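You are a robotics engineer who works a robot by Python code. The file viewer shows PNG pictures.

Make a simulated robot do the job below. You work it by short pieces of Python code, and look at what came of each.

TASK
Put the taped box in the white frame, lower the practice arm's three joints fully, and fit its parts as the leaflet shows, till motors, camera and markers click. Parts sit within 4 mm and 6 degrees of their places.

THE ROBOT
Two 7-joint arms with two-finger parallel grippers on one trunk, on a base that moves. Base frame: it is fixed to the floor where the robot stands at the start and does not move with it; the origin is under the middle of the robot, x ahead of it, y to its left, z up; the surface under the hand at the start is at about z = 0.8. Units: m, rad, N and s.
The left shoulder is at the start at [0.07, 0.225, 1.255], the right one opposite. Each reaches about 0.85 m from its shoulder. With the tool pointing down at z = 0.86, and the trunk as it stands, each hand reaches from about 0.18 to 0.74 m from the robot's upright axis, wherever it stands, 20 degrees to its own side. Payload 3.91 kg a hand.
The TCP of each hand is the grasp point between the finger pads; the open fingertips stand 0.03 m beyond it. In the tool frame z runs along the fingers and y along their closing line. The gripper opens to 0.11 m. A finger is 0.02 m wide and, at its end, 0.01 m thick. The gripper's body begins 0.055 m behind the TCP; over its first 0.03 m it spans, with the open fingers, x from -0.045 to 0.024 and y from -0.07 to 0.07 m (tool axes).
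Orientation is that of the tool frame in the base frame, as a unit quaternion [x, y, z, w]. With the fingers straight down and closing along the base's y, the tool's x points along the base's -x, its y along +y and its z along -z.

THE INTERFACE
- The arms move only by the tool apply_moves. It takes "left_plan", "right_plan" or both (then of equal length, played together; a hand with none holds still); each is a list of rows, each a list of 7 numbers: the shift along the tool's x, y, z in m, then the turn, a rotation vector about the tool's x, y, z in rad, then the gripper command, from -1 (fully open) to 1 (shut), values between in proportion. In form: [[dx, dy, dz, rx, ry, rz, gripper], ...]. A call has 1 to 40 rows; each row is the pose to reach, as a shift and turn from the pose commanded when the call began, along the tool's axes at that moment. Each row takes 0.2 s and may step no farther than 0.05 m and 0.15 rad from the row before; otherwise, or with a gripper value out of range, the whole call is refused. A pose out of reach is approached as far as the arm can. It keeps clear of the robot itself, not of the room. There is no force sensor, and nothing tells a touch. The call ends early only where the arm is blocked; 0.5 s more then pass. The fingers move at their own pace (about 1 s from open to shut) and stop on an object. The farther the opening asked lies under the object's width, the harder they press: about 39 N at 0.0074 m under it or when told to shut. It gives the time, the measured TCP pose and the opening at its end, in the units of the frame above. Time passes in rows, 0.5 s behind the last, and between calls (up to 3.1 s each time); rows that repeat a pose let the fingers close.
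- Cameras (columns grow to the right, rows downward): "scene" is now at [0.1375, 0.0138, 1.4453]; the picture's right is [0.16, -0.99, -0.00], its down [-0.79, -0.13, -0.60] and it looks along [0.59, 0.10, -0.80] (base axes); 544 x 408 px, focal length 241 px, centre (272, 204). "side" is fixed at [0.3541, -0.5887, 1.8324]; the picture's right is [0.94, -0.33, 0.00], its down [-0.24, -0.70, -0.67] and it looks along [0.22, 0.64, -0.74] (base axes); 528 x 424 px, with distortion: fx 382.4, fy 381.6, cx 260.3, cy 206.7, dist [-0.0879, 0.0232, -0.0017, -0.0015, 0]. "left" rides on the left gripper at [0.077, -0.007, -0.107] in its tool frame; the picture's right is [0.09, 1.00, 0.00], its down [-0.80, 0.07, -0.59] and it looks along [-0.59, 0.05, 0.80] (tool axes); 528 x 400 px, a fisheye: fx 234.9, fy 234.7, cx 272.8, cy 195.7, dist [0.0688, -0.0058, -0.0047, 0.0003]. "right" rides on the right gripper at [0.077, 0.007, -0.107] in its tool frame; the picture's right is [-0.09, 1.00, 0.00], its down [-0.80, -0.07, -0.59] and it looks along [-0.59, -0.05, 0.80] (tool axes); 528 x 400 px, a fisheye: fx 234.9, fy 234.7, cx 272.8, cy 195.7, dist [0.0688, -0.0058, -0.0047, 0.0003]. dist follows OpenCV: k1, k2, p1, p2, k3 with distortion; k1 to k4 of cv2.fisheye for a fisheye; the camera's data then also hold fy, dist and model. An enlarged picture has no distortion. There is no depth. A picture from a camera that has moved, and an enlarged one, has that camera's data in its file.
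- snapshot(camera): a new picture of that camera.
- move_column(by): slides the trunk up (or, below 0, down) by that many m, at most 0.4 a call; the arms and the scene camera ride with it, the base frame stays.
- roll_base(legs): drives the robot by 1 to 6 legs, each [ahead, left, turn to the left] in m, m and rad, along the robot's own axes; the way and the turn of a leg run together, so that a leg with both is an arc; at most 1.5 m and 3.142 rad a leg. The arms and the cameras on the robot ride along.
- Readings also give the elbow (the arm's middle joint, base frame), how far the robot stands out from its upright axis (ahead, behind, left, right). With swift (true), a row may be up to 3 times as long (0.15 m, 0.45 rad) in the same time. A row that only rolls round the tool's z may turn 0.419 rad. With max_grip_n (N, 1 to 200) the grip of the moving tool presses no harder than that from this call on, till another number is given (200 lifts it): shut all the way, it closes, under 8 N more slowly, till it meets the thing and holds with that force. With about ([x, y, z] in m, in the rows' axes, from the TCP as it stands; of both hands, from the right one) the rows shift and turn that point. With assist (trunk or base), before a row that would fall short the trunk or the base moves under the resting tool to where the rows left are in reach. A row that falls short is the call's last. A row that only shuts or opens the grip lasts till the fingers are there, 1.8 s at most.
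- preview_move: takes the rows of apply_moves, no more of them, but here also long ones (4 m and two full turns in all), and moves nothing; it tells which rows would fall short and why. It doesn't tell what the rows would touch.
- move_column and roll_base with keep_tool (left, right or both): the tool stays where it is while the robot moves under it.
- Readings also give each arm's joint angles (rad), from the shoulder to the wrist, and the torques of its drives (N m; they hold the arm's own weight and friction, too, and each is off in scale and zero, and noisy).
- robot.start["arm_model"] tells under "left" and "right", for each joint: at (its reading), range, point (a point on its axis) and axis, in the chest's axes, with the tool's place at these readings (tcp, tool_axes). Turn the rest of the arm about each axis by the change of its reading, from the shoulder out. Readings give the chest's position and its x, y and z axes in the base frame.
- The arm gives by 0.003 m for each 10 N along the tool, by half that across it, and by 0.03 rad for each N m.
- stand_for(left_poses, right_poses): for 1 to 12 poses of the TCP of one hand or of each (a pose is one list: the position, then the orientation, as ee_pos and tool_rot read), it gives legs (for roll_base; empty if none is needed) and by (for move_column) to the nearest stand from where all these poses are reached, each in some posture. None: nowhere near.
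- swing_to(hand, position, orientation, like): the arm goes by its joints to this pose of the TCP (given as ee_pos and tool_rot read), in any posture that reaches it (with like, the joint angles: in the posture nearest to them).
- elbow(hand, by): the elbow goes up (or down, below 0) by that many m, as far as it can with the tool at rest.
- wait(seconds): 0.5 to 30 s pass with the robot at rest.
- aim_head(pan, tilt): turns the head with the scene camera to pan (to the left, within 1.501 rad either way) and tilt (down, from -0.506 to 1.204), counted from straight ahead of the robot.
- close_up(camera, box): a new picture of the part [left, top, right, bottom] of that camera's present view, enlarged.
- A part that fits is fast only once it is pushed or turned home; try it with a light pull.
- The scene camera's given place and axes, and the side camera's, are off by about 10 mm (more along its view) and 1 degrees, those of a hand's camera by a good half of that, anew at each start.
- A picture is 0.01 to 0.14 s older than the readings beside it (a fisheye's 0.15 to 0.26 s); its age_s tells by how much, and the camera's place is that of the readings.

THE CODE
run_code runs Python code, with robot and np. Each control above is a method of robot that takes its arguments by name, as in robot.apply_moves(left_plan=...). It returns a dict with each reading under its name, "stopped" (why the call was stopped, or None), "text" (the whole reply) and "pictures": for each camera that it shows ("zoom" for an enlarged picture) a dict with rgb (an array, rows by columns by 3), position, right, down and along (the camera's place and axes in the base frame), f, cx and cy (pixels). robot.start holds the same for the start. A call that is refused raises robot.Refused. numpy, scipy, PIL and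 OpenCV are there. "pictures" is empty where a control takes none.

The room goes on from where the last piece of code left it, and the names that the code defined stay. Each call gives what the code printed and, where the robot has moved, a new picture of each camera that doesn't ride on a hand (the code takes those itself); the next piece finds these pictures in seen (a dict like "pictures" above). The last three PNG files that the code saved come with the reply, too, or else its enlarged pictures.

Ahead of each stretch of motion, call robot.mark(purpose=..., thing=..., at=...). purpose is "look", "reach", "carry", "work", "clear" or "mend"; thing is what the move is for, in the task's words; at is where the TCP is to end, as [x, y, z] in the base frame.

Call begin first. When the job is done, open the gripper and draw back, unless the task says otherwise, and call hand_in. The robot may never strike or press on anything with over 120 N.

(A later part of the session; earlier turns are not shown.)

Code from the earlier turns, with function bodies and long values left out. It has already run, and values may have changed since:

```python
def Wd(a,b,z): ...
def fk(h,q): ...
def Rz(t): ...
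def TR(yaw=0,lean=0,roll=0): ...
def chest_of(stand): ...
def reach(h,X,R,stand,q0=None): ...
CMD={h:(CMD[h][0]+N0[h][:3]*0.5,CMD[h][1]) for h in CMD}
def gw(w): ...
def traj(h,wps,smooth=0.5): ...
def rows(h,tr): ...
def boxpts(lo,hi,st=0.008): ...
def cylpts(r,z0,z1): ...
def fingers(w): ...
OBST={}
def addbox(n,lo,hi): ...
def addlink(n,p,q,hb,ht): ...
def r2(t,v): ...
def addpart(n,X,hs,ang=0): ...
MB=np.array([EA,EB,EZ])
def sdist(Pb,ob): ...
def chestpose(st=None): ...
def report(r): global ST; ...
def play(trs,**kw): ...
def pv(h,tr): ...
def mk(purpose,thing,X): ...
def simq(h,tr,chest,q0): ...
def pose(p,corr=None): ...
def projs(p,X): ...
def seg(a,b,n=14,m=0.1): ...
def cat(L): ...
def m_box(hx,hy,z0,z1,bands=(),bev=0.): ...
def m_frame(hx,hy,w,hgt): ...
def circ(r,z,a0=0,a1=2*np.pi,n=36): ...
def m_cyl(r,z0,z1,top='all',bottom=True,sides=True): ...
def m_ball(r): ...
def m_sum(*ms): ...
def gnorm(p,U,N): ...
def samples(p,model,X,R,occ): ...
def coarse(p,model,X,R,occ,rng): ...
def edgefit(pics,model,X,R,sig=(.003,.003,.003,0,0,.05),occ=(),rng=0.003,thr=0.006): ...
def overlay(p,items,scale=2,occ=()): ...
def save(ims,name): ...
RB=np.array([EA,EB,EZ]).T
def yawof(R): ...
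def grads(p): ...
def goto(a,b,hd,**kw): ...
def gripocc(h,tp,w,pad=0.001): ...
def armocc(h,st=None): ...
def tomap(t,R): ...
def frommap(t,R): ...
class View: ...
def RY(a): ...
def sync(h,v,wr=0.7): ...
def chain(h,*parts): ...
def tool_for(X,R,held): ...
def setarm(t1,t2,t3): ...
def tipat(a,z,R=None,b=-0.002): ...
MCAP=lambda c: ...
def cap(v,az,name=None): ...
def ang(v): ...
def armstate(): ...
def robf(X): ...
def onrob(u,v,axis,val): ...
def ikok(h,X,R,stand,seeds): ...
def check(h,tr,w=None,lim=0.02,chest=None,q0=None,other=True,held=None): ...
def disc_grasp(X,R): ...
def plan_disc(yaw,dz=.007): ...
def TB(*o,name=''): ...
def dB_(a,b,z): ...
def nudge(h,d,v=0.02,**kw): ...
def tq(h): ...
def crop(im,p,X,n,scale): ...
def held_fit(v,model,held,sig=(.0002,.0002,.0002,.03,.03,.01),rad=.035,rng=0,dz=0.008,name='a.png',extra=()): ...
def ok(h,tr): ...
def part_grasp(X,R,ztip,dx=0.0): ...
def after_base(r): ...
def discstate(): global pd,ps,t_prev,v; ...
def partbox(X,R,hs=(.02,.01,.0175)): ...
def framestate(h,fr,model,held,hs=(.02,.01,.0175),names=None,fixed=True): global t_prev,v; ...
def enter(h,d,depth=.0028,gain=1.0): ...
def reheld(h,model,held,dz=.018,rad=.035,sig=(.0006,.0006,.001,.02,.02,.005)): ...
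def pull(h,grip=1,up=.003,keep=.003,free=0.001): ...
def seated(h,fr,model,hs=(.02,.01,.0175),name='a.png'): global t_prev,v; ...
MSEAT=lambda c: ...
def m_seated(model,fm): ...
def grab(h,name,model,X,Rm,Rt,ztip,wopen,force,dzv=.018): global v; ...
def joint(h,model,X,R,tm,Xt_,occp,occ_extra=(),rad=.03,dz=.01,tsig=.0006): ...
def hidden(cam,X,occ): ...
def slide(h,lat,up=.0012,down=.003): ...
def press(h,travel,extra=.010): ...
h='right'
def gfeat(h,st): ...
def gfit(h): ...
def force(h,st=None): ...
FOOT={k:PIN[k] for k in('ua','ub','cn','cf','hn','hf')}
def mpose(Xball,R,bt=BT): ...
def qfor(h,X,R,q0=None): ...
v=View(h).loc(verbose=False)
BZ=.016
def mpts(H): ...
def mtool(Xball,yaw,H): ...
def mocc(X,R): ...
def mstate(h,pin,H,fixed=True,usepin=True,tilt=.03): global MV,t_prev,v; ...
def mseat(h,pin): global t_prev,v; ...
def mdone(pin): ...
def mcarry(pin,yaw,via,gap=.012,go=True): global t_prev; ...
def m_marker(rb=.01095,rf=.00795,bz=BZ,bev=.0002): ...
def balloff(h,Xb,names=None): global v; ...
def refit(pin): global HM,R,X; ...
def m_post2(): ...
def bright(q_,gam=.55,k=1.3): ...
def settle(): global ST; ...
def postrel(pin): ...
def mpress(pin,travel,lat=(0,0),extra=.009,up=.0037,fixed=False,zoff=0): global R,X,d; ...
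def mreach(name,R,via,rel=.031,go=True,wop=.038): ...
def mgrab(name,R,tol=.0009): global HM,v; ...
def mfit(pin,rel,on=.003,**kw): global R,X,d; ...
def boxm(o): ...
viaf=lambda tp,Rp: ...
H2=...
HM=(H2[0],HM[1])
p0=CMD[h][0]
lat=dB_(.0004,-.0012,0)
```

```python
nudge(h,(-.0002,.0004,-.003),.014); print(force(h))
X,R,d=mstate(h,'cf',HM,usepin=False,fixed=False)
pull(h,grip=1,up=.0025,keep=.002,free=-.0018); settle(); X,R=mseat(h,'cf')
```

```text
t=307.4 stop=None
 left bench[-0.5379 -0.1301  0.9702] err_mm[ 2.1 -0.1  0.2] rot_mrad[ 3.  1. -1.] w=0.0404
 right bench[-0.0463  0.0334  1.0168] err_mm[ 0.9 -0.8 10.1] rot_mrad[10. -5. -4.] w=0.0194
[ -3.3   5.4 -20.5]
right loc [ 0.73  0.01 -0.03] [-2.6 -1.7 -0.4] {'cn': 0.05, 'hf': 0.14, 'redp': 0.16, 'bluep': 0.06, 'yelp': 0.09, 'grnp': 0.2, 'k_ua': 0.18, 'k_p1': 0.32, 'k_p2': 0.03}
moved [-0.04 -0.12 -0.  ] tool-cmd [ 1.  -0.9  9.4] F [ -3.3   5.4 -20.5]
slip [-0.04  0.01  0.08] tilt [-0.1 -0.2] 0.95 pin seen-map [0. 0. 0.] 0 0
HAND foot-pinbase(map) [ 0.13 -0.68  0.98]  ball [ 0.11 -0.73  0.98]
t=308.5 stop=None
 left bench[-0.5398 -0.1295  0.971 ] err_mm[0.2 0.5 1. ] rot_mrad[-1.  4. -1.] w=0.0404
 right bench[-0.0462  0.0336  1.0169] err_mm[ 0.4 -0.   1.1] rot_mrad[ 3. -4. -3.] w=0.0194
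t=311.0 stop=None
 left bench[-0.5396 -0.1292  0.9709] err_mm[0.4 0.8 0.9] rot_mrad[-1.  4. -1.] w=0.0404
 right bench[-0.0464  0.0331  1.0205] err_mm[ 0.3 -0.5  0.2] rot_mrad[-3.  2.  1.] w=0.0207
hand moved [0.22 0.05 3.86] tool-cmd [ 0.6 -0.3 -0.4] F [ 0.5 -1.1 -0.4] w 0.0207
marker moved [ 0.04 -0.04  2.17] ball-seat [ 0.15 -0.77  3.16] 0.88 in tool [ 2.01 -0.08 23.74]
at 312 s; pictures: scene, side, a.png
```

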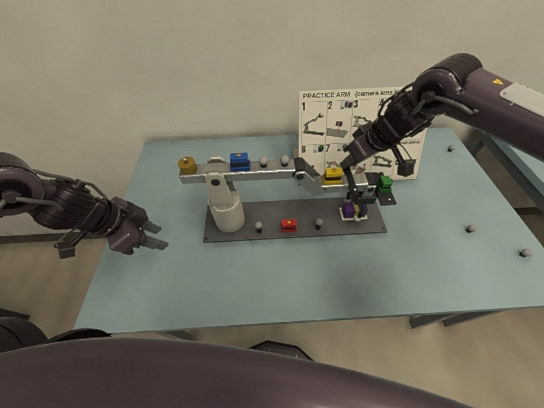

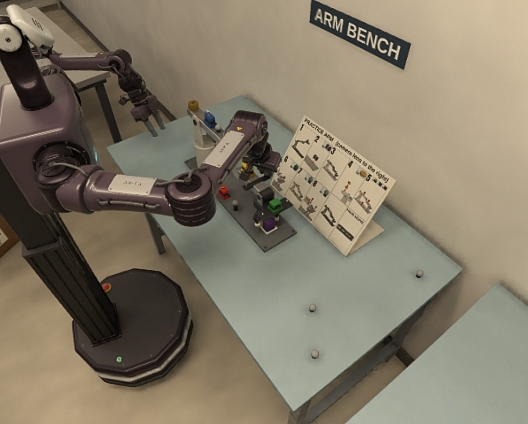

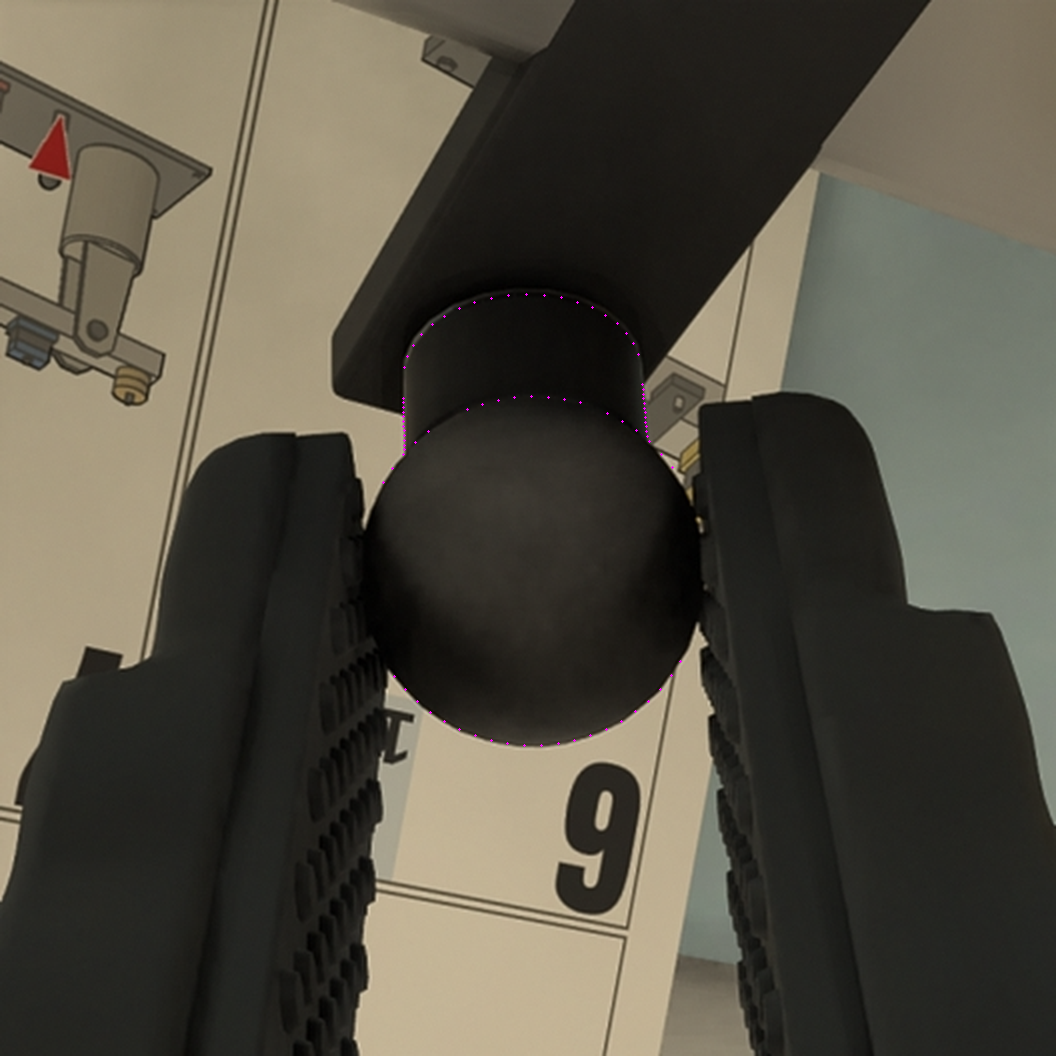

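```python
p0=CMD[h][0]; t,Rt=v.tool(); HM=(Rt.T@(X-t),Rt.T@RB); SEAT=MV['X'].copy()
mk('mend','marker',p0+[0,0,.0065])
play({h:[(p0,CMD[h][1],1.0)]*3+chain(h,[(p0+[0,0,.0063],None,None,.012)])},max_grip_n=60); settle()
X,R,d=mstate(h,'cf',HM,usepin=False,tilt=.06); H2=refit('cf'); print('ball-seat',(MB@(X-SEAT)*1000).round(2),'foot',(MB@(X+R@[0,0,-BZ]+[0,0,BZ]-SEAT)*1000).round(2))
```

```text
t=313.6 stop=None
 left bench[-0.5396 -0.1294  0.9708] err_mm[0.4 0.6 0.8] rot_mrad[-1.  4. -1.] w=0.0404
 right bench[-0.0456  0.0348  1.0259] err_mm[ 1.   1.2 -0.7] rot_mrad[-3. -1.  0.] w=0.0197
right loc [0.09 0.43 0.1 ] [-3.2  0.  -0.5] {'cn': 0.12, 'hf': 0.1, 'redp': 0.17, 'bluep': 0.07, 'yelp': 0.1, 'k_ua': 0.14, 'k_p1': 0.29, 'k_ub': 0.08}
moved [0.21 1.17 5.23] tool-cmd [ 0.8  0.9 -1.5] F [ 0.4 -0.4  0.6]
slip [ 0.02 -0.    0.02] tilt [-0.2  0.9] 0.9 pin seen-map [0. 0. 0.] 0 0
HAND foot-pinbase(map) [0.46 0.11 8.4 ]  ball [0.39 0.36 8.39]
refit in tool [ 2.13 -0.07 23.54] ball-seat [0.37 0.7  7.03] [0.1 0.2] 0.93
ball-seat [0.28 1.09 7.41] foot [0.35 0.84 7.41]
at 314 s; pictures: scene, side, a.png, b.png
```

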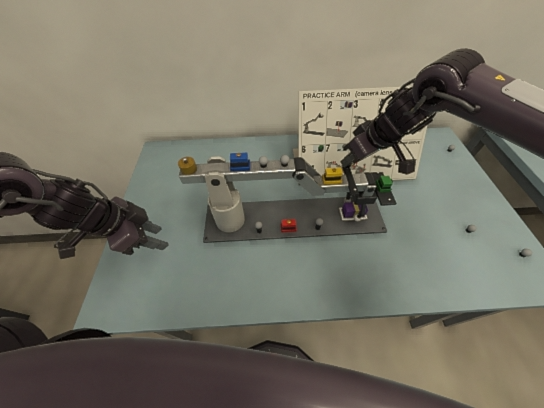

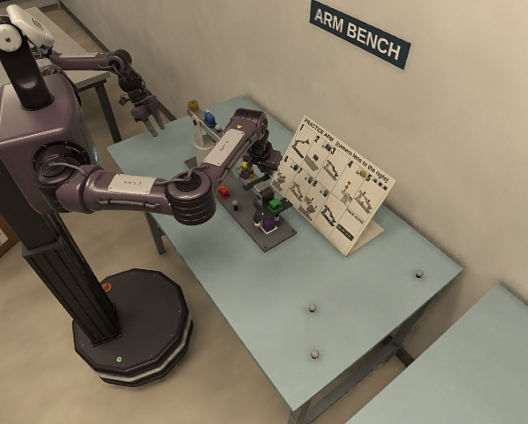

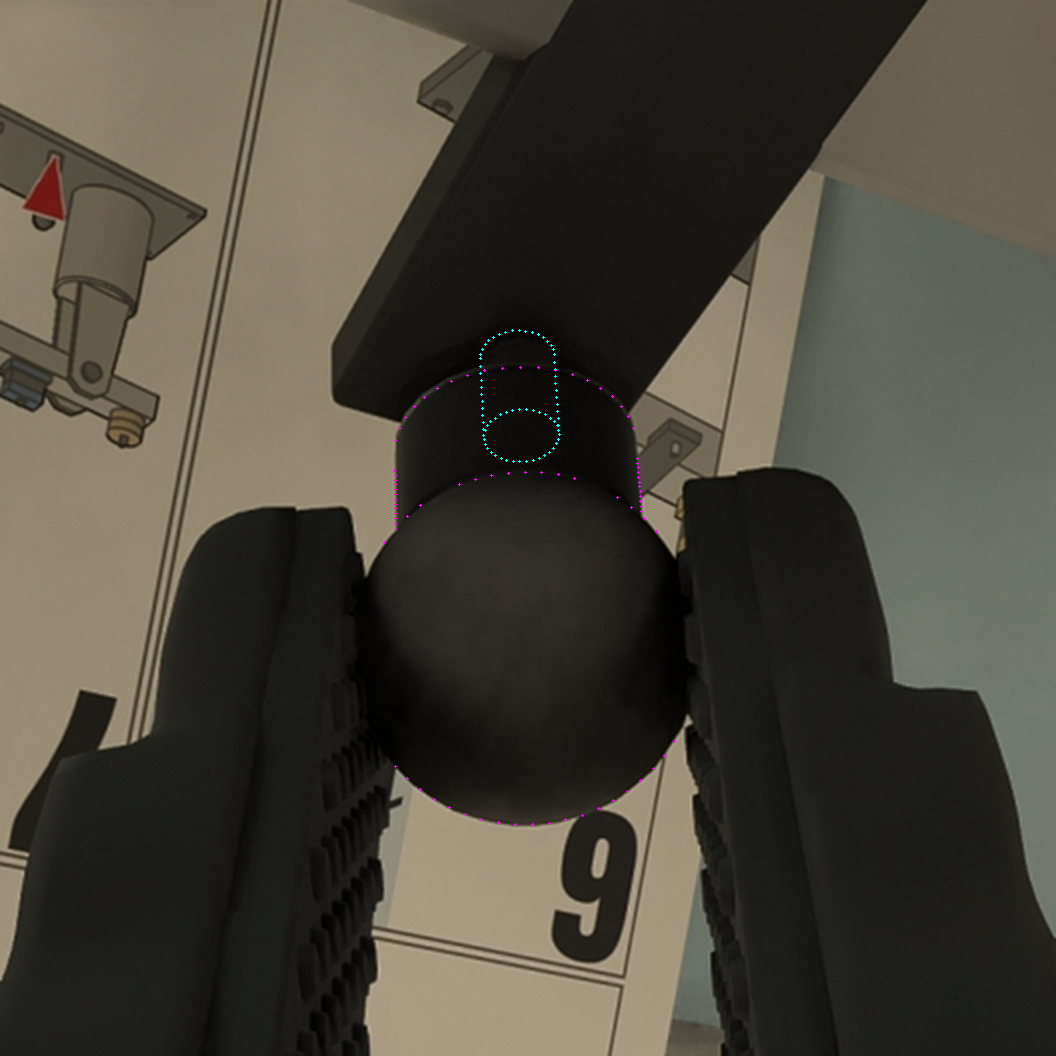

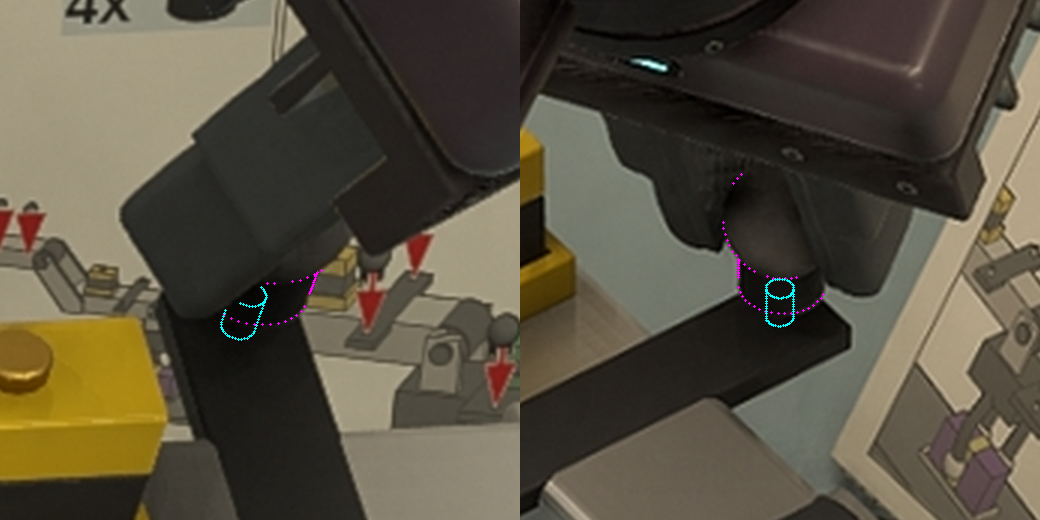

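```python
def mpress(pin,travel,lat=(0,0),extra=.0095,up=.0026,fixed=False):
    global X,R,d
    mk('work','marker',CMD[h][0]-[0,0,travel]); p0,R0=CMD[h]; u=np.r_[R0[:2,2],0]*R0[2,2]*-1*extra*0.45*.4; l=dB_(lat[0],lat[1],0)
    play({h:chain(h,[(p0+l-[0,0,travel],None,None,.015),(p0+l-[0,0,travel+extra]+u,None,None,.014)])})
    X,R,d=mstate(h,pin,HM,fixed=fixed,usepin=False); dz=(X-FOOT[pin])[2]-BZ; F=-force(h)[2]
    if abs(dz)>.0012 or F<14: print('NOT HOME?',dz); return
    off=(v.tool()[0]-CMD[h][0])[2]; free=np.clip(off-F/2350,-.0005,.0012); print('dz',round(dz*1000,2),'free',round(free*1000,2))
    pull(h,grip=1,up=up,keep=.002,free=free); settle(); X,R=mseat(h,pin)
FOOT['cf']=SEAT-[0,0,BZ]; HM=(H2[0],HM[1])
p0=CMD[h][0]; lat=dB_(-.0003,-.0010,0)
play({h:chain(h,[(p0+lat*.7+[0,0,.0018],None,None,.008),(p0+lat+[0,0,.0006],None,None,.006),(p0+lat-[0,0,.0035],None,None,.01)])})
F=force(h); print(F)
if F[2]>-3: mpress('cf',.0042,extra=.0105)
else: settle(); X,R,d=mstate(h,'cf',HM,usepin=False); print('ball-seat',(MB@(X-SEAT)*1000).round(2))
```

```text
t=315.6 stop=None
 left bench[-0.5395 -0.1294  0.9709] err_mm[0.5 0.6 0.9] rot_mrad[-1.  4. -1.] w=0.0404
 right bench[-0.0469  0.0346  1.0242] err_mm[0.1 2.  1.1] rot_mrad[-3. -1.  0.] w=0.0197
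[-0.6  0.3 -0.1]
t=317.3 stop=None
 left bench[-0.5389 -0.1306  0.9712] err_mm[ 1.1 -0.6  1.2] rot_mrad[ 3.  4. -3.] w=0.0404
 right bench[-0.0474  0.0327  1.018 ] err_mm[-0.1 -0.6  9.6] rot_mrad[ 6.  4. -3.] w=0.0197
right loc [ 2.16  0.44 -0.07] [-2.8 -1.8  0. ] {'cn': 0.02, 'hf': 0.17, 'redp': 0.17, 'bluep': 0.11, 'yelp': 0.05, 'grnp': 0.19, 'k_ua': 0.26, 'k_p1': 0.28, 'k_p2': 0.03}
moved [-0.3  -1.01 -7.75] tool-cmd [1.2 0.2 8.9] F [ -2.2   3.6 -18. ]
slip [0.02 0.01 0.03] tilt [ 0.3 -0.5] 0.93 pin seen-map [0. 0. 0.] 0 0
HAND foot-pinbase(map) [ 0.05 -0.45  0.86]  ball [ 0.13 -0.59  0.86]
dz -0.12 free 1.2
t=318.4 stop=None
 left bench[-0.5396 -0.1299  0.971 ] err_mm[0.4 0.1 1. ] rot_mrad[-1.  4. -1.] w=0.0404
 right bench[-0.0475  0.0329  1.018 ] err_mm[-0.9 -0.5  3.8] rot_mrad[-1.  1. -1.] w=0.0197
t=320.5 stop=None
 left bench[-0.5386 -0.1288  0.9716] err_mm[1.4 1.2 1.6] rot_mrad[-1.  4. -1.] w=0.0404
 right bench[-0.046   0.0343  1.0164] err_mm[ 0.6  0.9 -2.4] rot_mrad[ 1. -3.  1.] w=0.0211
hand moved [-0.07  0.07 -0.94] tool-cmd [ 0.4  0.2 -2.3] F [ 0.2 -1.5  3.5] w 0.0209
marker moved [ 0.02 -0.01  0.01] ball-seat [ 0.15 -0.59  0.87] 0.96 in tool [ 1.68 -0.11 22.61]
at 321 s; pictures: scene, side, a.png
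```

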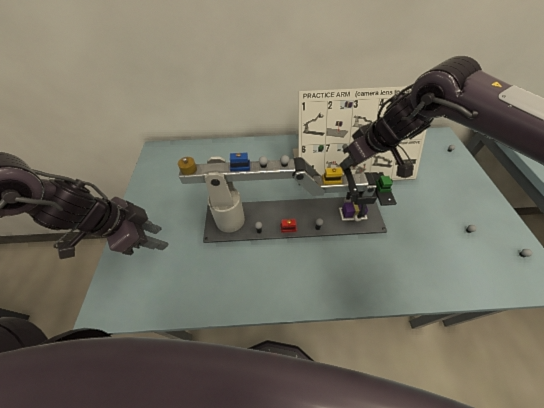

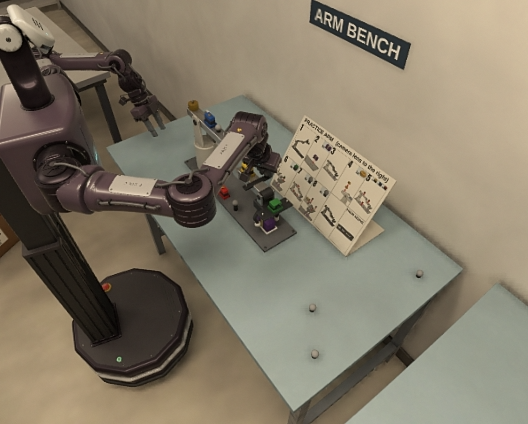

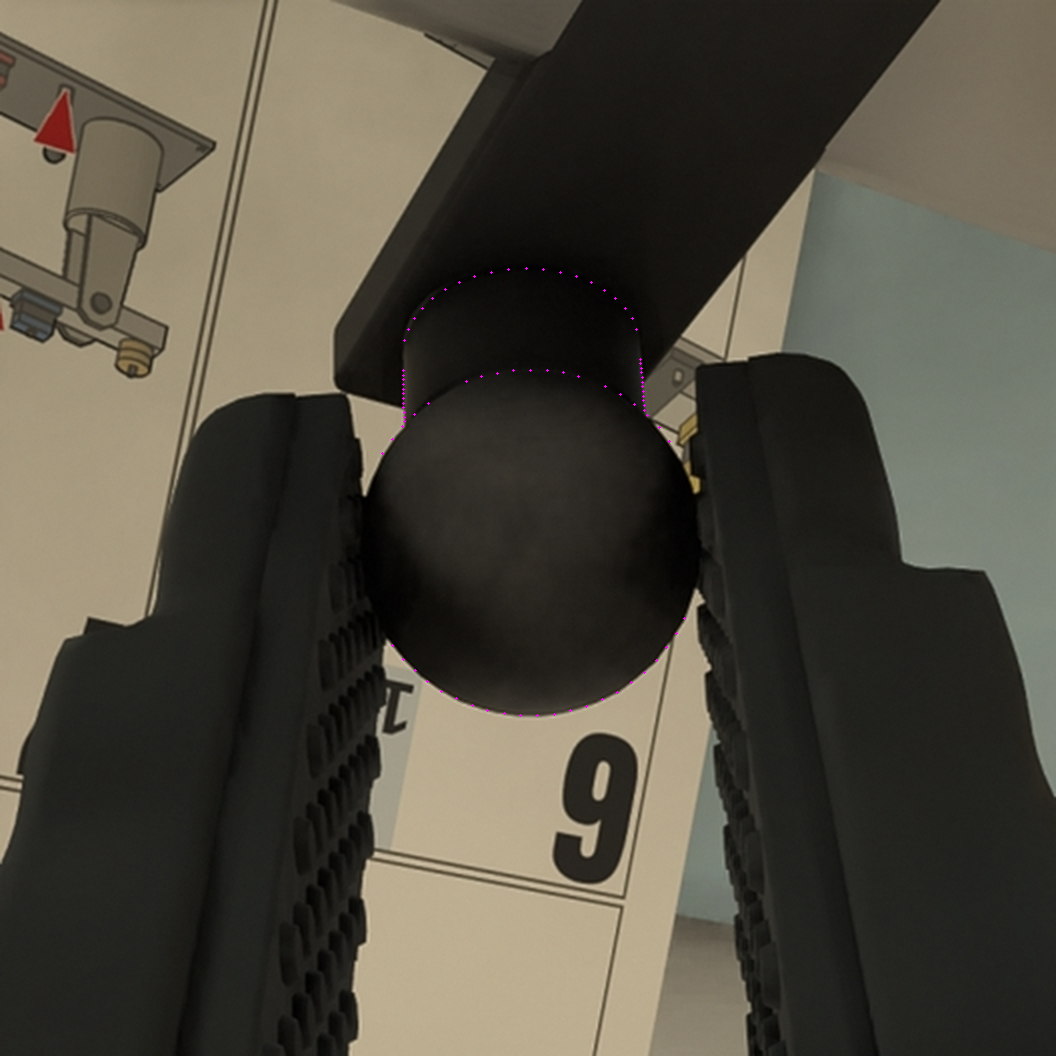

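```python
nudge(h,(0,0,.0008),.003); settle(); X,R=mseat(h,'cf')
```

```text
t=321.8 stop=None
 left bench[-0.5385 -0.1288  0.9715] err_mm[1.5 1.2 1.5] rot_mrad[-1.  4. -1.] w=0.0404
 right bench[-0.0456  0.0344  1.0172] err_mm[ 1.   1.  -2.4] rot_mrad[ 4. -1.  2.] w=0.0209
hand moved [ 0.1  -0.16  0.68] tool-cmd [ 0.5  0.  -2.5] F [ 0.4 -0.8  2.9] w 0.021
marker moved [ 0.01 -0.03  0.04] ball-seat [ 0.14 -0.62  0.91] 0.97 in tool [ 1.81 -0.08 23.26]
at 322 s; pictures: scene, side, a.png
```

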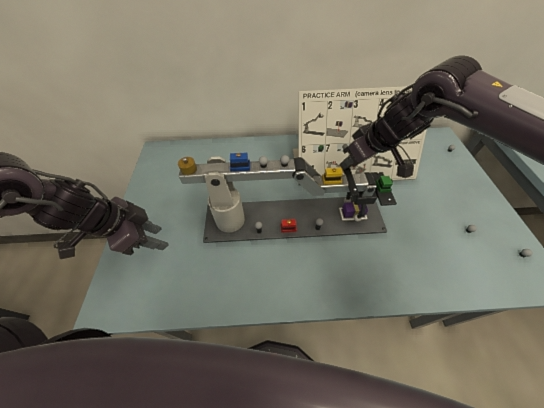

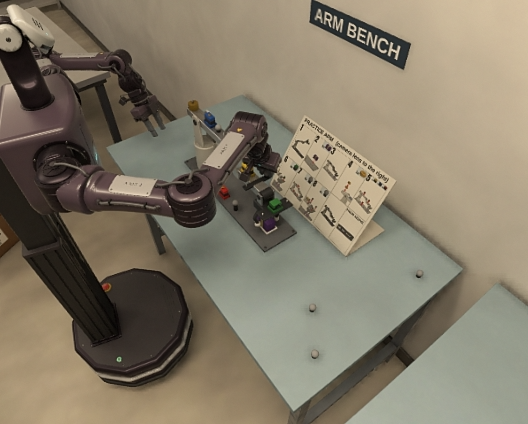

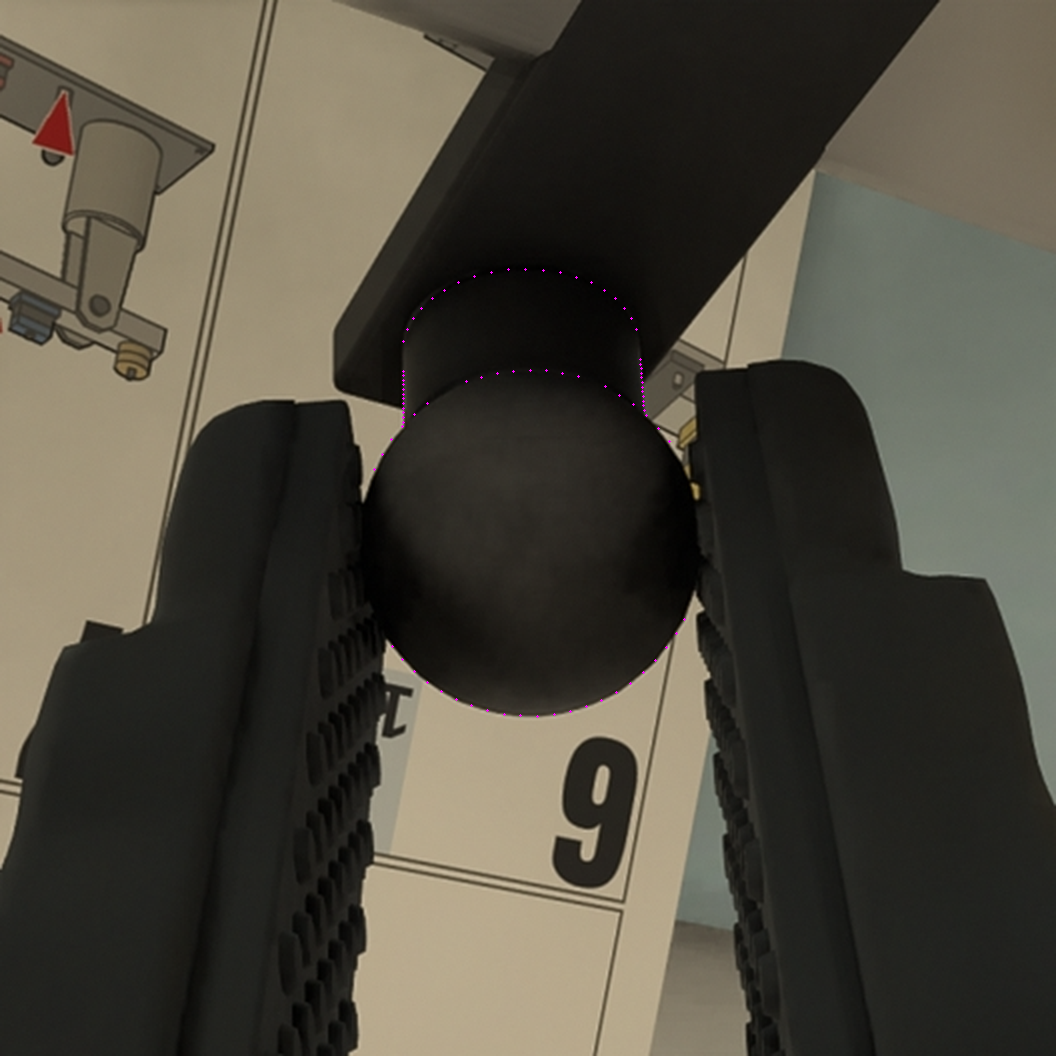

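```python
def pull(h,grip=1,up=.003,keep=.001,free=0.001,vp=.006):
    db=MB@(v.tool()[0]-CMD[h][0]); lift=db[2]-free-keep
    if lift>0.0005: play({h:chain(h,[(CMD[h][0]+dB_(db[0]*.6,db[1]*.6,lift),None,None,.03)])})
    p0=CMD[h][0]
    return play({h:[(p0,CMD[h][1],1.0)]*4+chain(h,[(p0+[0,0,keep+up],None,None,vp)])},max_grip_n=grip)
def mpress(pin,travel,lat=(0,0),extra=.0105,up=.0027,fixed=False):
    global X,R,d
    mk('work','marker',CMD[h][0]-[0,0,travel]); p0,R0=CMD[h]; u=np.r_[R0[:2,2],0]*R0[2,2]*-1*extra*0.45*.4; l=dB_(lat[0],lat[1],0)
    play({h:chain(h,[(p0+l-[0,0,travel],None,None,.015),(p0+l-[0,0,travel+extra]+u,None,None,.014)])})
    X,R,d=mstate(h,pin,HM,fixed=fixed,usepin=False); dz=(X-FOOT[pin])[2]-BZ; F=-force(h)[2]
    if abs(dz)>.0012 or F<14: print('NOT HOME?',dz); return
    off=(v.tool()[0]-CMD[h][0])[2]; free=np.clip(off-F/2350,-.0005,.0008); print('dz',round(dz*1000,2),'free',round(free*1000,2))
    pull(h,grip=1,up=up,keep=.0008,free=free); settle(); X,R=mseat(h,pin)
mdone('cf'); OBST.pop('pincf'); FOOT['cn']=Wd(-.0502,-.0395,.9793)
p0,R0=CMD[h]; Rm_=TR(12,25)
via=[(p0-R0[:,2]*.048,None,None,.12),(Wd(.09,-.03,1.06),None,None,.23),(Wd(.29,-.085,.95),Rm_,None,.23)]
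if mreach('m6',Rm_,via): R2=mgrab('m6',Rm_)
p0=CMD[h][0]
viaf=lambda tp,Rp:[(p0+[0,0,.045],None,None,.15),(Wd(.16,-.12,1.0),None,None,.23),(tp+dB_(.075,-.05,.028),Rp,None,.23),(tp+dB_(.01,-.008,.02),None,None,.16)]
mcarry('cn',25,viaf,gap=.0135,go=False)
```

```text
right 18 rows; ik err 0.0002 q [ 1.3   1.06 -1.75  0.92 -0.76  0.35  1.13] {'fing-fore': (0.0101, 0), 'fing-bar': (0.0089, 0), 'fing-yframe': (0.0102, 1), 'fing-yelp': (0.0089, 1), 'fing-k_cf': (0.0016, 1), 'fing-m6': (0.0077, 17)}
every row is in reach
t=323.3 stop=None
 left bench[-0.5385 -0.1289  0.9714] err_mm[1.5 1.1 1.4] rot_mrad[-1.  4. -1.] w=0.0404
 right bench[-0.0463  0.0339  1.0185] err_mm[ 0.4  0.5 -1.1] rot_mrad[ 1. -1.  2.] w=0.0309
t=327.8 stop=None
 left bench[-0.539  -0.1299  0.9716] err_mm[1.  0.1 1.6] rot_mrad[ 1.  5. -0.] w=0.0404
 right bench[ 0.3416 -0.0851  0.858 ] err_mm[-0.2  1.2  0.8] rot_mrad[-1. -2. -0.] w=0.0381
ball in tool [10.72 -0.26 42.47] vs map [-0.99  1.32 -0.76] 0.91 tip z 0.8268
sync right [-1.21  1.05  0.81] [-1.1 -0.8  1.7]
t=330.2 stop=None
 left bench[-0.539  -0.1299  0.9716] err_mm[1.  0.1 1.6] rot_mrad[ 1.  5. -0.] w=0.0404
 right bench[ 0.3432 -0.0851  0.836 ] err_mm[ 2.4 -0.   1.2] rot_mrad[-1.  1. -2.] w=0.0197
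moved [ 1.2  -0.01  1.17] tilt [-1.   0.6] 0.7 0.93 in tool [ 0.21  0.1  20.53] [ 0.25  0.04 20.45]
sync right [ 1.42 -0.47  0.12] [-1.7  0.6  0.5]
right 18 rows; ik err 0.0002 q [ 1.59  0.83 -1.55  1.84 -1.19 -0.12  1.89] {'fing-table': (0.0092, 0), 'held-table': (0.0059, 0), 'held-pincn': (0.0083, 17), 'fing-pincn': (0.0129, 17), 'held-bar': (0.0131, 17), 'fing-bar': (0.0164, 17), 'fing-barrel': (0.0171, 17), 'held-fore': (0.0191, 17)}
every row is in reach
at 330 s; pictures: scene, side, a.png
```

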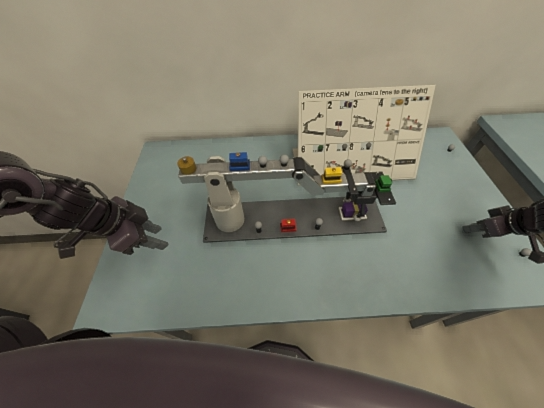

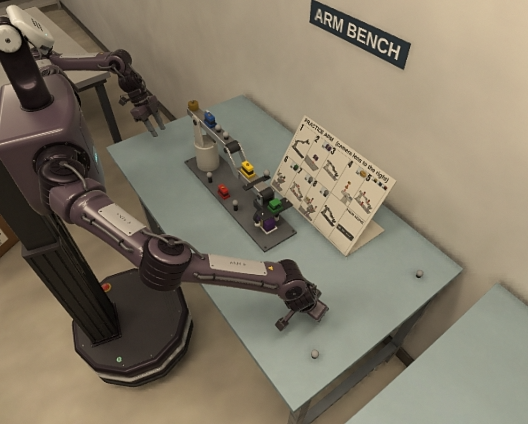

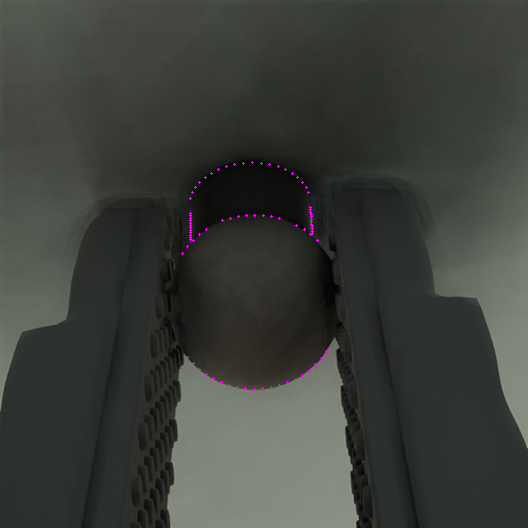

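```python
if mcarry('cn',25,viaf,gap=.0135): settle(); X,R,d=mstate(h,'cn',HM); H2=refit('cn')
```

```text
right 18 rows; ik err 0.0002 q [ 1.59  0.83 -1.55  1.84 -1.19 -0.12  1.89] {'fing-table': (0.0092, 0), 'held-table': (0.0059, 0), 'held-pincn': (0.0083, 17), 'fing-pincn': (0.0129, 17), 'held-bar': (0.0131, 17), 'fing-bar': (0.0164, 17), 'fing-barrel': (0.0171, 17), 'held-fore': (0.0191, 17)}
every row is in reach
t=334.9 stop=None
 left bench[-0.539  -0.1295  0.9708] err_mm[1.  0.5 0.8] rot_mrad[-1.  4. -1.] w=0.0404
 right bench[-0.047  -0.048   1.0265] err_mm[-0.5 -0.9 -1. ] rot_mrad[-5. -3. -2.] w=0.0196
right loc [ 1.35 -0.44 -0.61] [-0.1 -0.5  0.3] {'hn': 0.29, 'hf': 0.02, 'redp': 0.15, 'grnp': 0.27, 'k_p1': 0.2, 'k_p2': 0.07}
moved [-0.01 -1.38 -1.15] tool-cmd [-0.  -1.4 -1.1] F [0.5 0.  0.4]
slip [ 0.05 -0.04  0.05] tilt [-1.1  1.5] 0.84 pin seen-map [-0.15  0.76  0.03] 1.0 28
HAND foot-pinbase(map) [ 0.57 -2.13 12.95]  ball [ 0.25 -1.7  12.94]
refit in tool [ 0.38  0.07 20.22] ball-seat [ 0.19 -1.7  12.52] [-0.6  0.4] 0.84
at 335 s; pictures: scene, side, a.png, b.png
```

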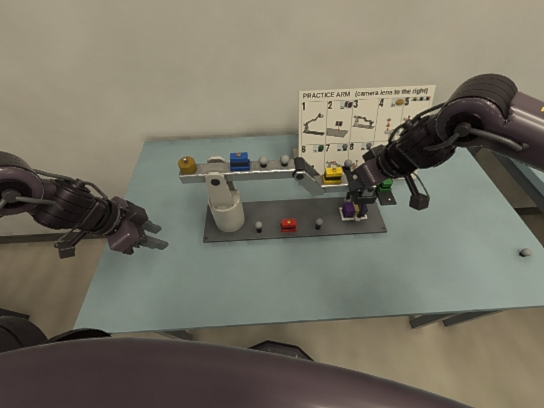

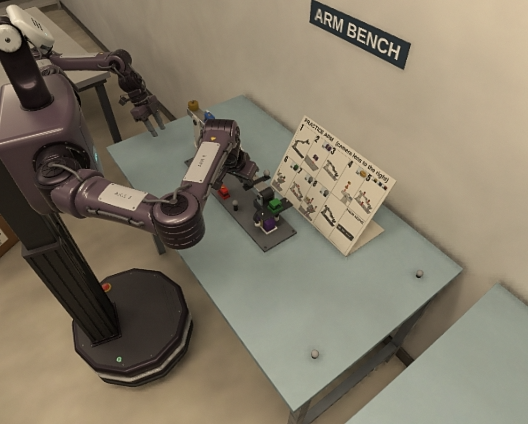

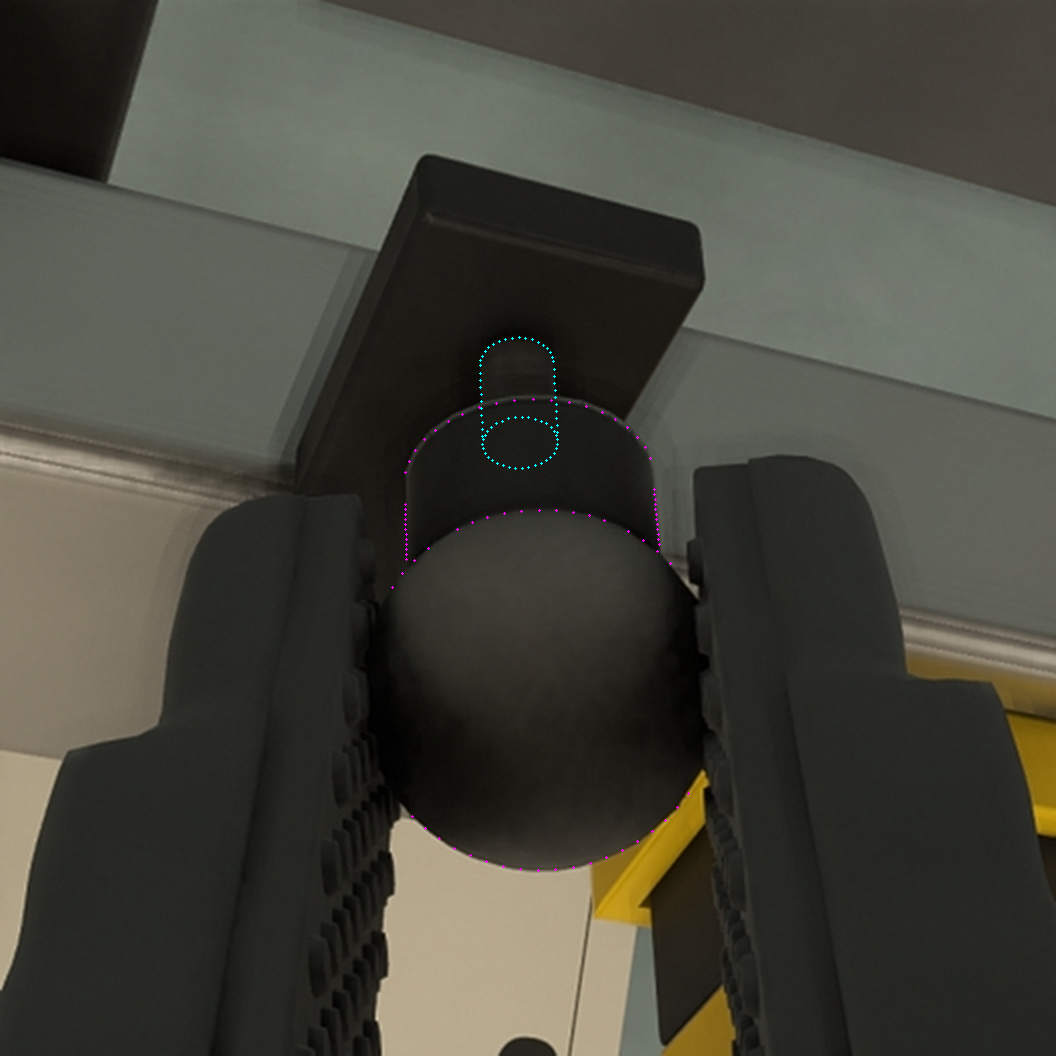

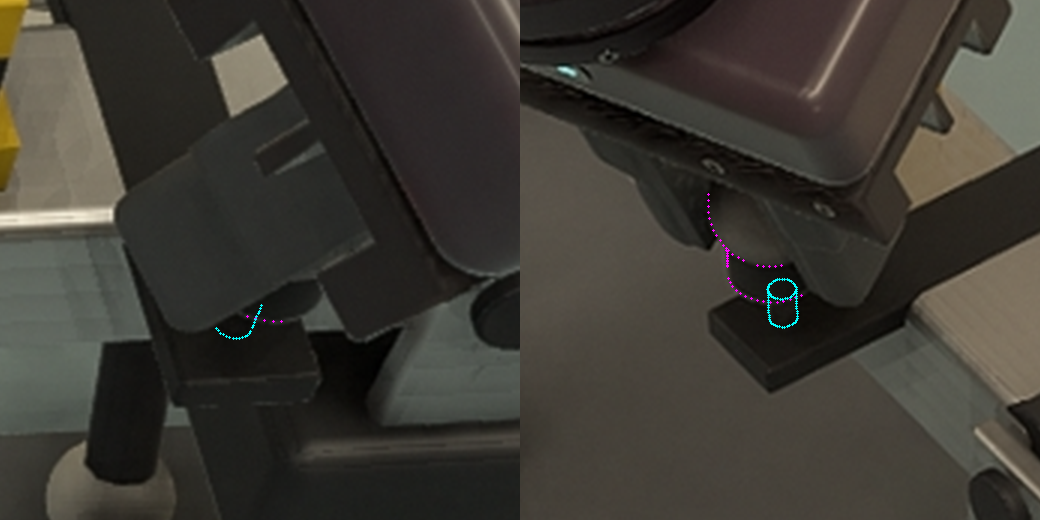

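```python
def mfit2(pin,rel,**kw):
    global X,R,d
    p0=CMD[h][0]; lat=dB_(-rel[0],-rel[1],0); z=rel[2]; X0=MV['X'].copy()
    play({h:chain(h,[(p0+lat-[0,0,(z-.0088)*.6],None,None,.012),(p0+lat-[0,0,z-.0088],None,None,.01)])}); settle()
    X,R,d=mstate(h,pin,HM,usepin=False,fixed=False); r2=np.array(rel)+MB@(X-X0); print('rel now',(r2*1000).round(2))
    if np.abs(r2[:2]).max()>.0012: return
    p0=CMD[h][0]; lat=dB_(-r2[0],-r2[1],0)*.9
    play({h:chain(h,[(p0+lat-[0,0,max(r2[2]-.008,.0003)],None,None,.006),(p0+lat-[0,0,r2[2]-.0045],None,None,.01)])})
    F=force(h); print('F',F)
    if F[2]>-2.5: mpress(pin,.0045,**kw)
    else: settle(); X,R,d=mstate(h,pin,HM,usepin=False); print('rel now',((np.array(rel)+MB@(X-X0))*1000).round(2))
HM=(H2[0],HM[1]); t,Rt=v.tool(); MV['X']=t+Rt@HM[0]
mfit2('cn',(.0003,-.0019,.0125))
```

```text
t=336.8 stop=None
 left bench[-0.539  -0.1294  0.9707] err_mm[1.  0.6 0.7] rot_mrad[-1.  4. -1.] w=0.0404
 right bench[-0.047  -0.0447  1.0223] err_mm[-0.2  0.5 -1.5] rot_mrad[-5. -3. -2.] w=0.0196
right loc [ 1.08 -0.67 -0.54] [-0.1  0.2 -0.1] {'hn': 0.32, 'hf': 0.03, 'redp': 0.17, 'grnp': 0.25, 'k_p1': 0.2, 'k_p2': 0.05}
moved [ 0.15  2.87 -4.55] tool-cmd [ 0.4 -0.4 -2. ] F [ 0.6 -0.4  0.9]
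slip [-0.01 -0.04  0.03] tilt [-1.2  1.9] 0.91 pin seen-map [0. 0. 0.] 0 0
HAND foot-pinbase(map) [0.83 0.4  8.59]  ball [0.49 0.92 8.58]
rel now [0.44 0.93 7.98]
t=338.5 stop=None
 left bench[-0.5388 -0.1292  0.9706] err_mm[1.2 0.8 0.6] rot_mrad[-1.  4. -1.] w=0.0404
 right bench[-0.0484 -0.0461  1.0193] err_mm[-1.1 -0.1 -1. ] rot_mrad[-6. -5. -2.] w=0.0196
F [-1.1  0.   0.3]
t=340.2 stop=None
 left bench[-0.5378 -0.1295  0.9711] err_mm[2.2 0.5 1.1] rot_mrad[ 2.  4. -0.] w=0.0404
 right bench[-0.0478 -0.0454  1.0155] err_mm[-0.3  0.  10.2] rot_mrad[ 5.  2. -3.] w=0.0196
right loc [ 1.48 -0.78 -0.63] [-0.4 -1.8  0.3] {'hn': 0.26, 'redp': 0.11, 'grnp': 0.25, 'k_p1': 0.13, 'k_p2': 0.07}
moved [-0.34 -1.16 -8.18] tool-cmd [ 0.8 -1.4  8.3] F [ -1.6   5.3 -18.1]
slip [-0.05  0.06  0.08] tilt [ 0.1 -0.8] 0.9 pin seen-map [0. 0. 0.] 0 0
HAND foot-pinbase(map) [0.02 0.25 0.53]  ball [0.05 0.03 0.53]
dz -0.05 free 0.6
t=341.1 stop=None
 left bench[-0.5395 -0.1306  0.9709] err_mm[ 0.5 -0.6  0.9] rot_mrad[-1.  2. -4.] w=0.0404
 right bench[-0.0479 -0.0452  1.0155] err_mm[-0.8  1.   3.3] rot_mrad[ 1. -0. -4.] w=0.0196
t=343.2 stop=None
 left bench[-0.54   -0.1286  0.9701] err_mm[0.  1.4 0.1] rot_mrad[-1.  2. -4.] w=0.0404
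 right bench[-0.0463 -0.0462  1.0124] err_mm[ 0.7  0.  -3.3] rot_mrad[-1.  3.  2.] w=0.0207
hand moved [ 0.03  0.48 -1.29] tool-cmd [ 0.4 -0.1 -3.4] F [ 1.6 -1.8  3.9] w 0.0207
marker moved [ 0.08  0.01 -0.04] ball-seat [0.12 0.04 0.49] 0.93 in tool [ 0.05  0.13 18.85]
at 344 s; pictures: scene, side, a.png
```

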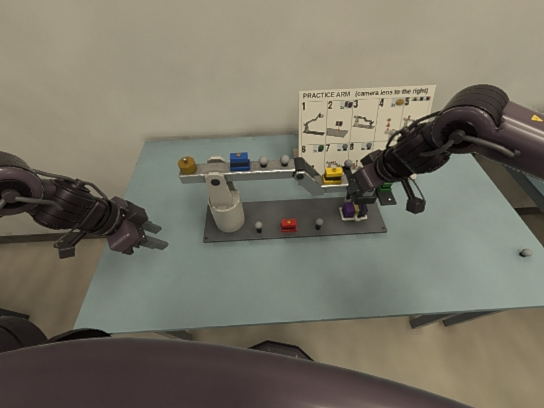

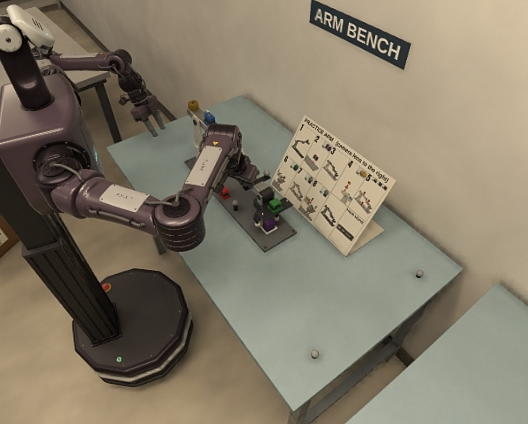

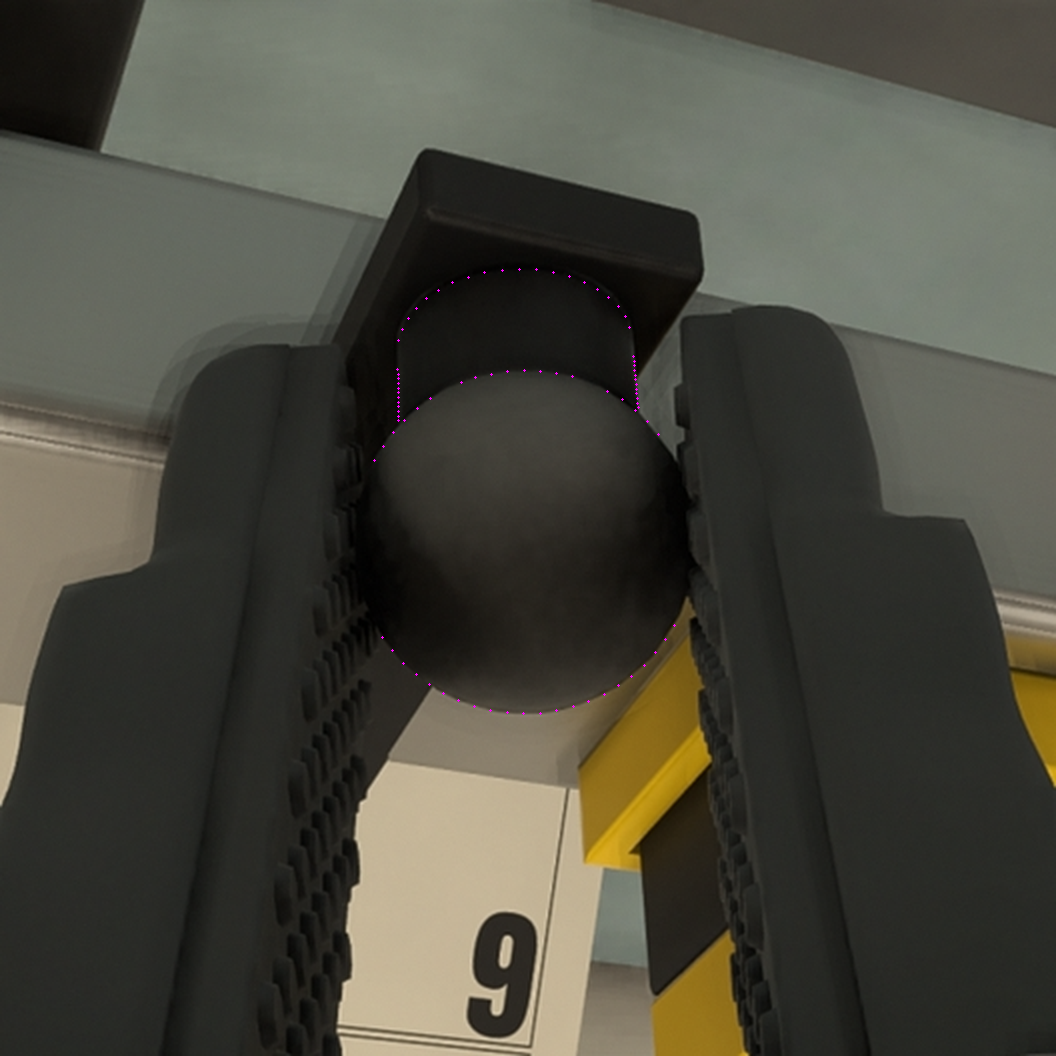

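```python
FOOT['cn']=X-[0,0,BZ]; mdone('cn'); OBST.pop('pincn'); FOOT['hf']=Wd(.0497,.0483,.9395); FOOT['hn']=Wd(.0497,-.0474,.9395)
p0,R0=CMD[h]; Rm_=TR(-22,25)
via=[(p0-R0[:,2]*.048,None,None,.12),(Wd(.10,-.10,1.05),TR(15,25),None,.23),(Wd(.39,-.17,.94),Rm_,None,.23)]
if mreach('m7',Rm_,via): R2=mgrab('m7',Rm_)
p0=CMD[h][0]
viaf=lambda tp,Rp:[(p0+[0,0,.045],None,None,.15),(Wd(.26,-.07,.99),TR(8,25),None,.23),(tp+dB_(.08,-.012,.035),Rp,None,.23),(tp+dB_(.012,-.002,.022),None,None,.16)]
mcarry('hf',32,viaf,gap=.0135,go=False)
```

```text
right 19 rows; ik err 0.0001 q [ 1.28  1.24 -1.8   0.93 -0.65  0.23  1.59] {'fing-fore': (0.0106, 0), 'fing-bar': (0.0059, 0), 'fing-barrel': (0.0068, 0), 'fing-k_cn': (0.0021, 0), 'fing-m7': (0.0061, 18)}
every row is in reach
t=344.8 stop=None
 left bench[-0.5397 -0.1287  0.9701] err_mm[0.3 1.3 0.1] rot_mrad[-1.  2. -4.] w=0.0404
 right bench[-0.0473 -0.0474  1.0147] err_mm[-0.2 -1.2 -1. ] rot_mrad[-1.  3.  2.] w=0.0308
t=349.5 stop=None
 left bench[-0.5378 -0.1303  0.9711] err_mm[ 2.2 -0.3  1.1] rot_mrad[-0.  4. -3.] w=0.0404
 right bench[ 0.4477 -0.1705  0.8549] err_mm[ 0.2  1.  -2.3] rot_mrad[-2. -5. -3.] w=0.0380
ball in tool [ 9.47  0.13 39.52] vs map [-0.02  1.26 -0.59] 0.96 tip z 0.8238
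sync right [-0.11  1.16 -2.22] [-2.  -3.4 -2.5]
t=352.0 stop=None
 left bench[-0.5377 -0.1304  0.9711] err_mm[ 2.3 -0.4  1.1] rot_mrad[ 1.  5. -0.] w=0.0404
 right bench[ 0.4471 -0.1727  0.8371] err_mm[-0.4 -2.5  2.2] rot_mrad[-3. -1. -2.] w=0.0196
moved [ 0.1  -0.1   0.24] tilt [0.8 1. ] 0.89 0.93 in tool [-0.37 -0.06 22.91] [-0.42 -0.09 22.98]
sync right [-0.74 -1.91  1.13] [-2.9  0.2 -1.9]
right 19 rows; ik err 0.0001 q [ 1.57  0.73 -1.66  1.27 -1.07  0.12  1.36] {'fing-table': (0.0101, 0), 'held-table': (0.0049, 0), 'fing-grnp': (0.0105, 18), 'fing-barrel': (0.0109, 18), 'held-pinhf': (0.0084, 18), 'fing-gframe': (0.0157, 18), 'fing-pinhf': (0.0154, 18), 'held-camplate': (0.0133, 18), 'fing-camplate': (0.0185, 18), 'held-hand': (0.0179, 18), 'fing-hand': (0.0192, 18)}
every row is in reach
at 352 s; pictures: scene, side, a.png
```

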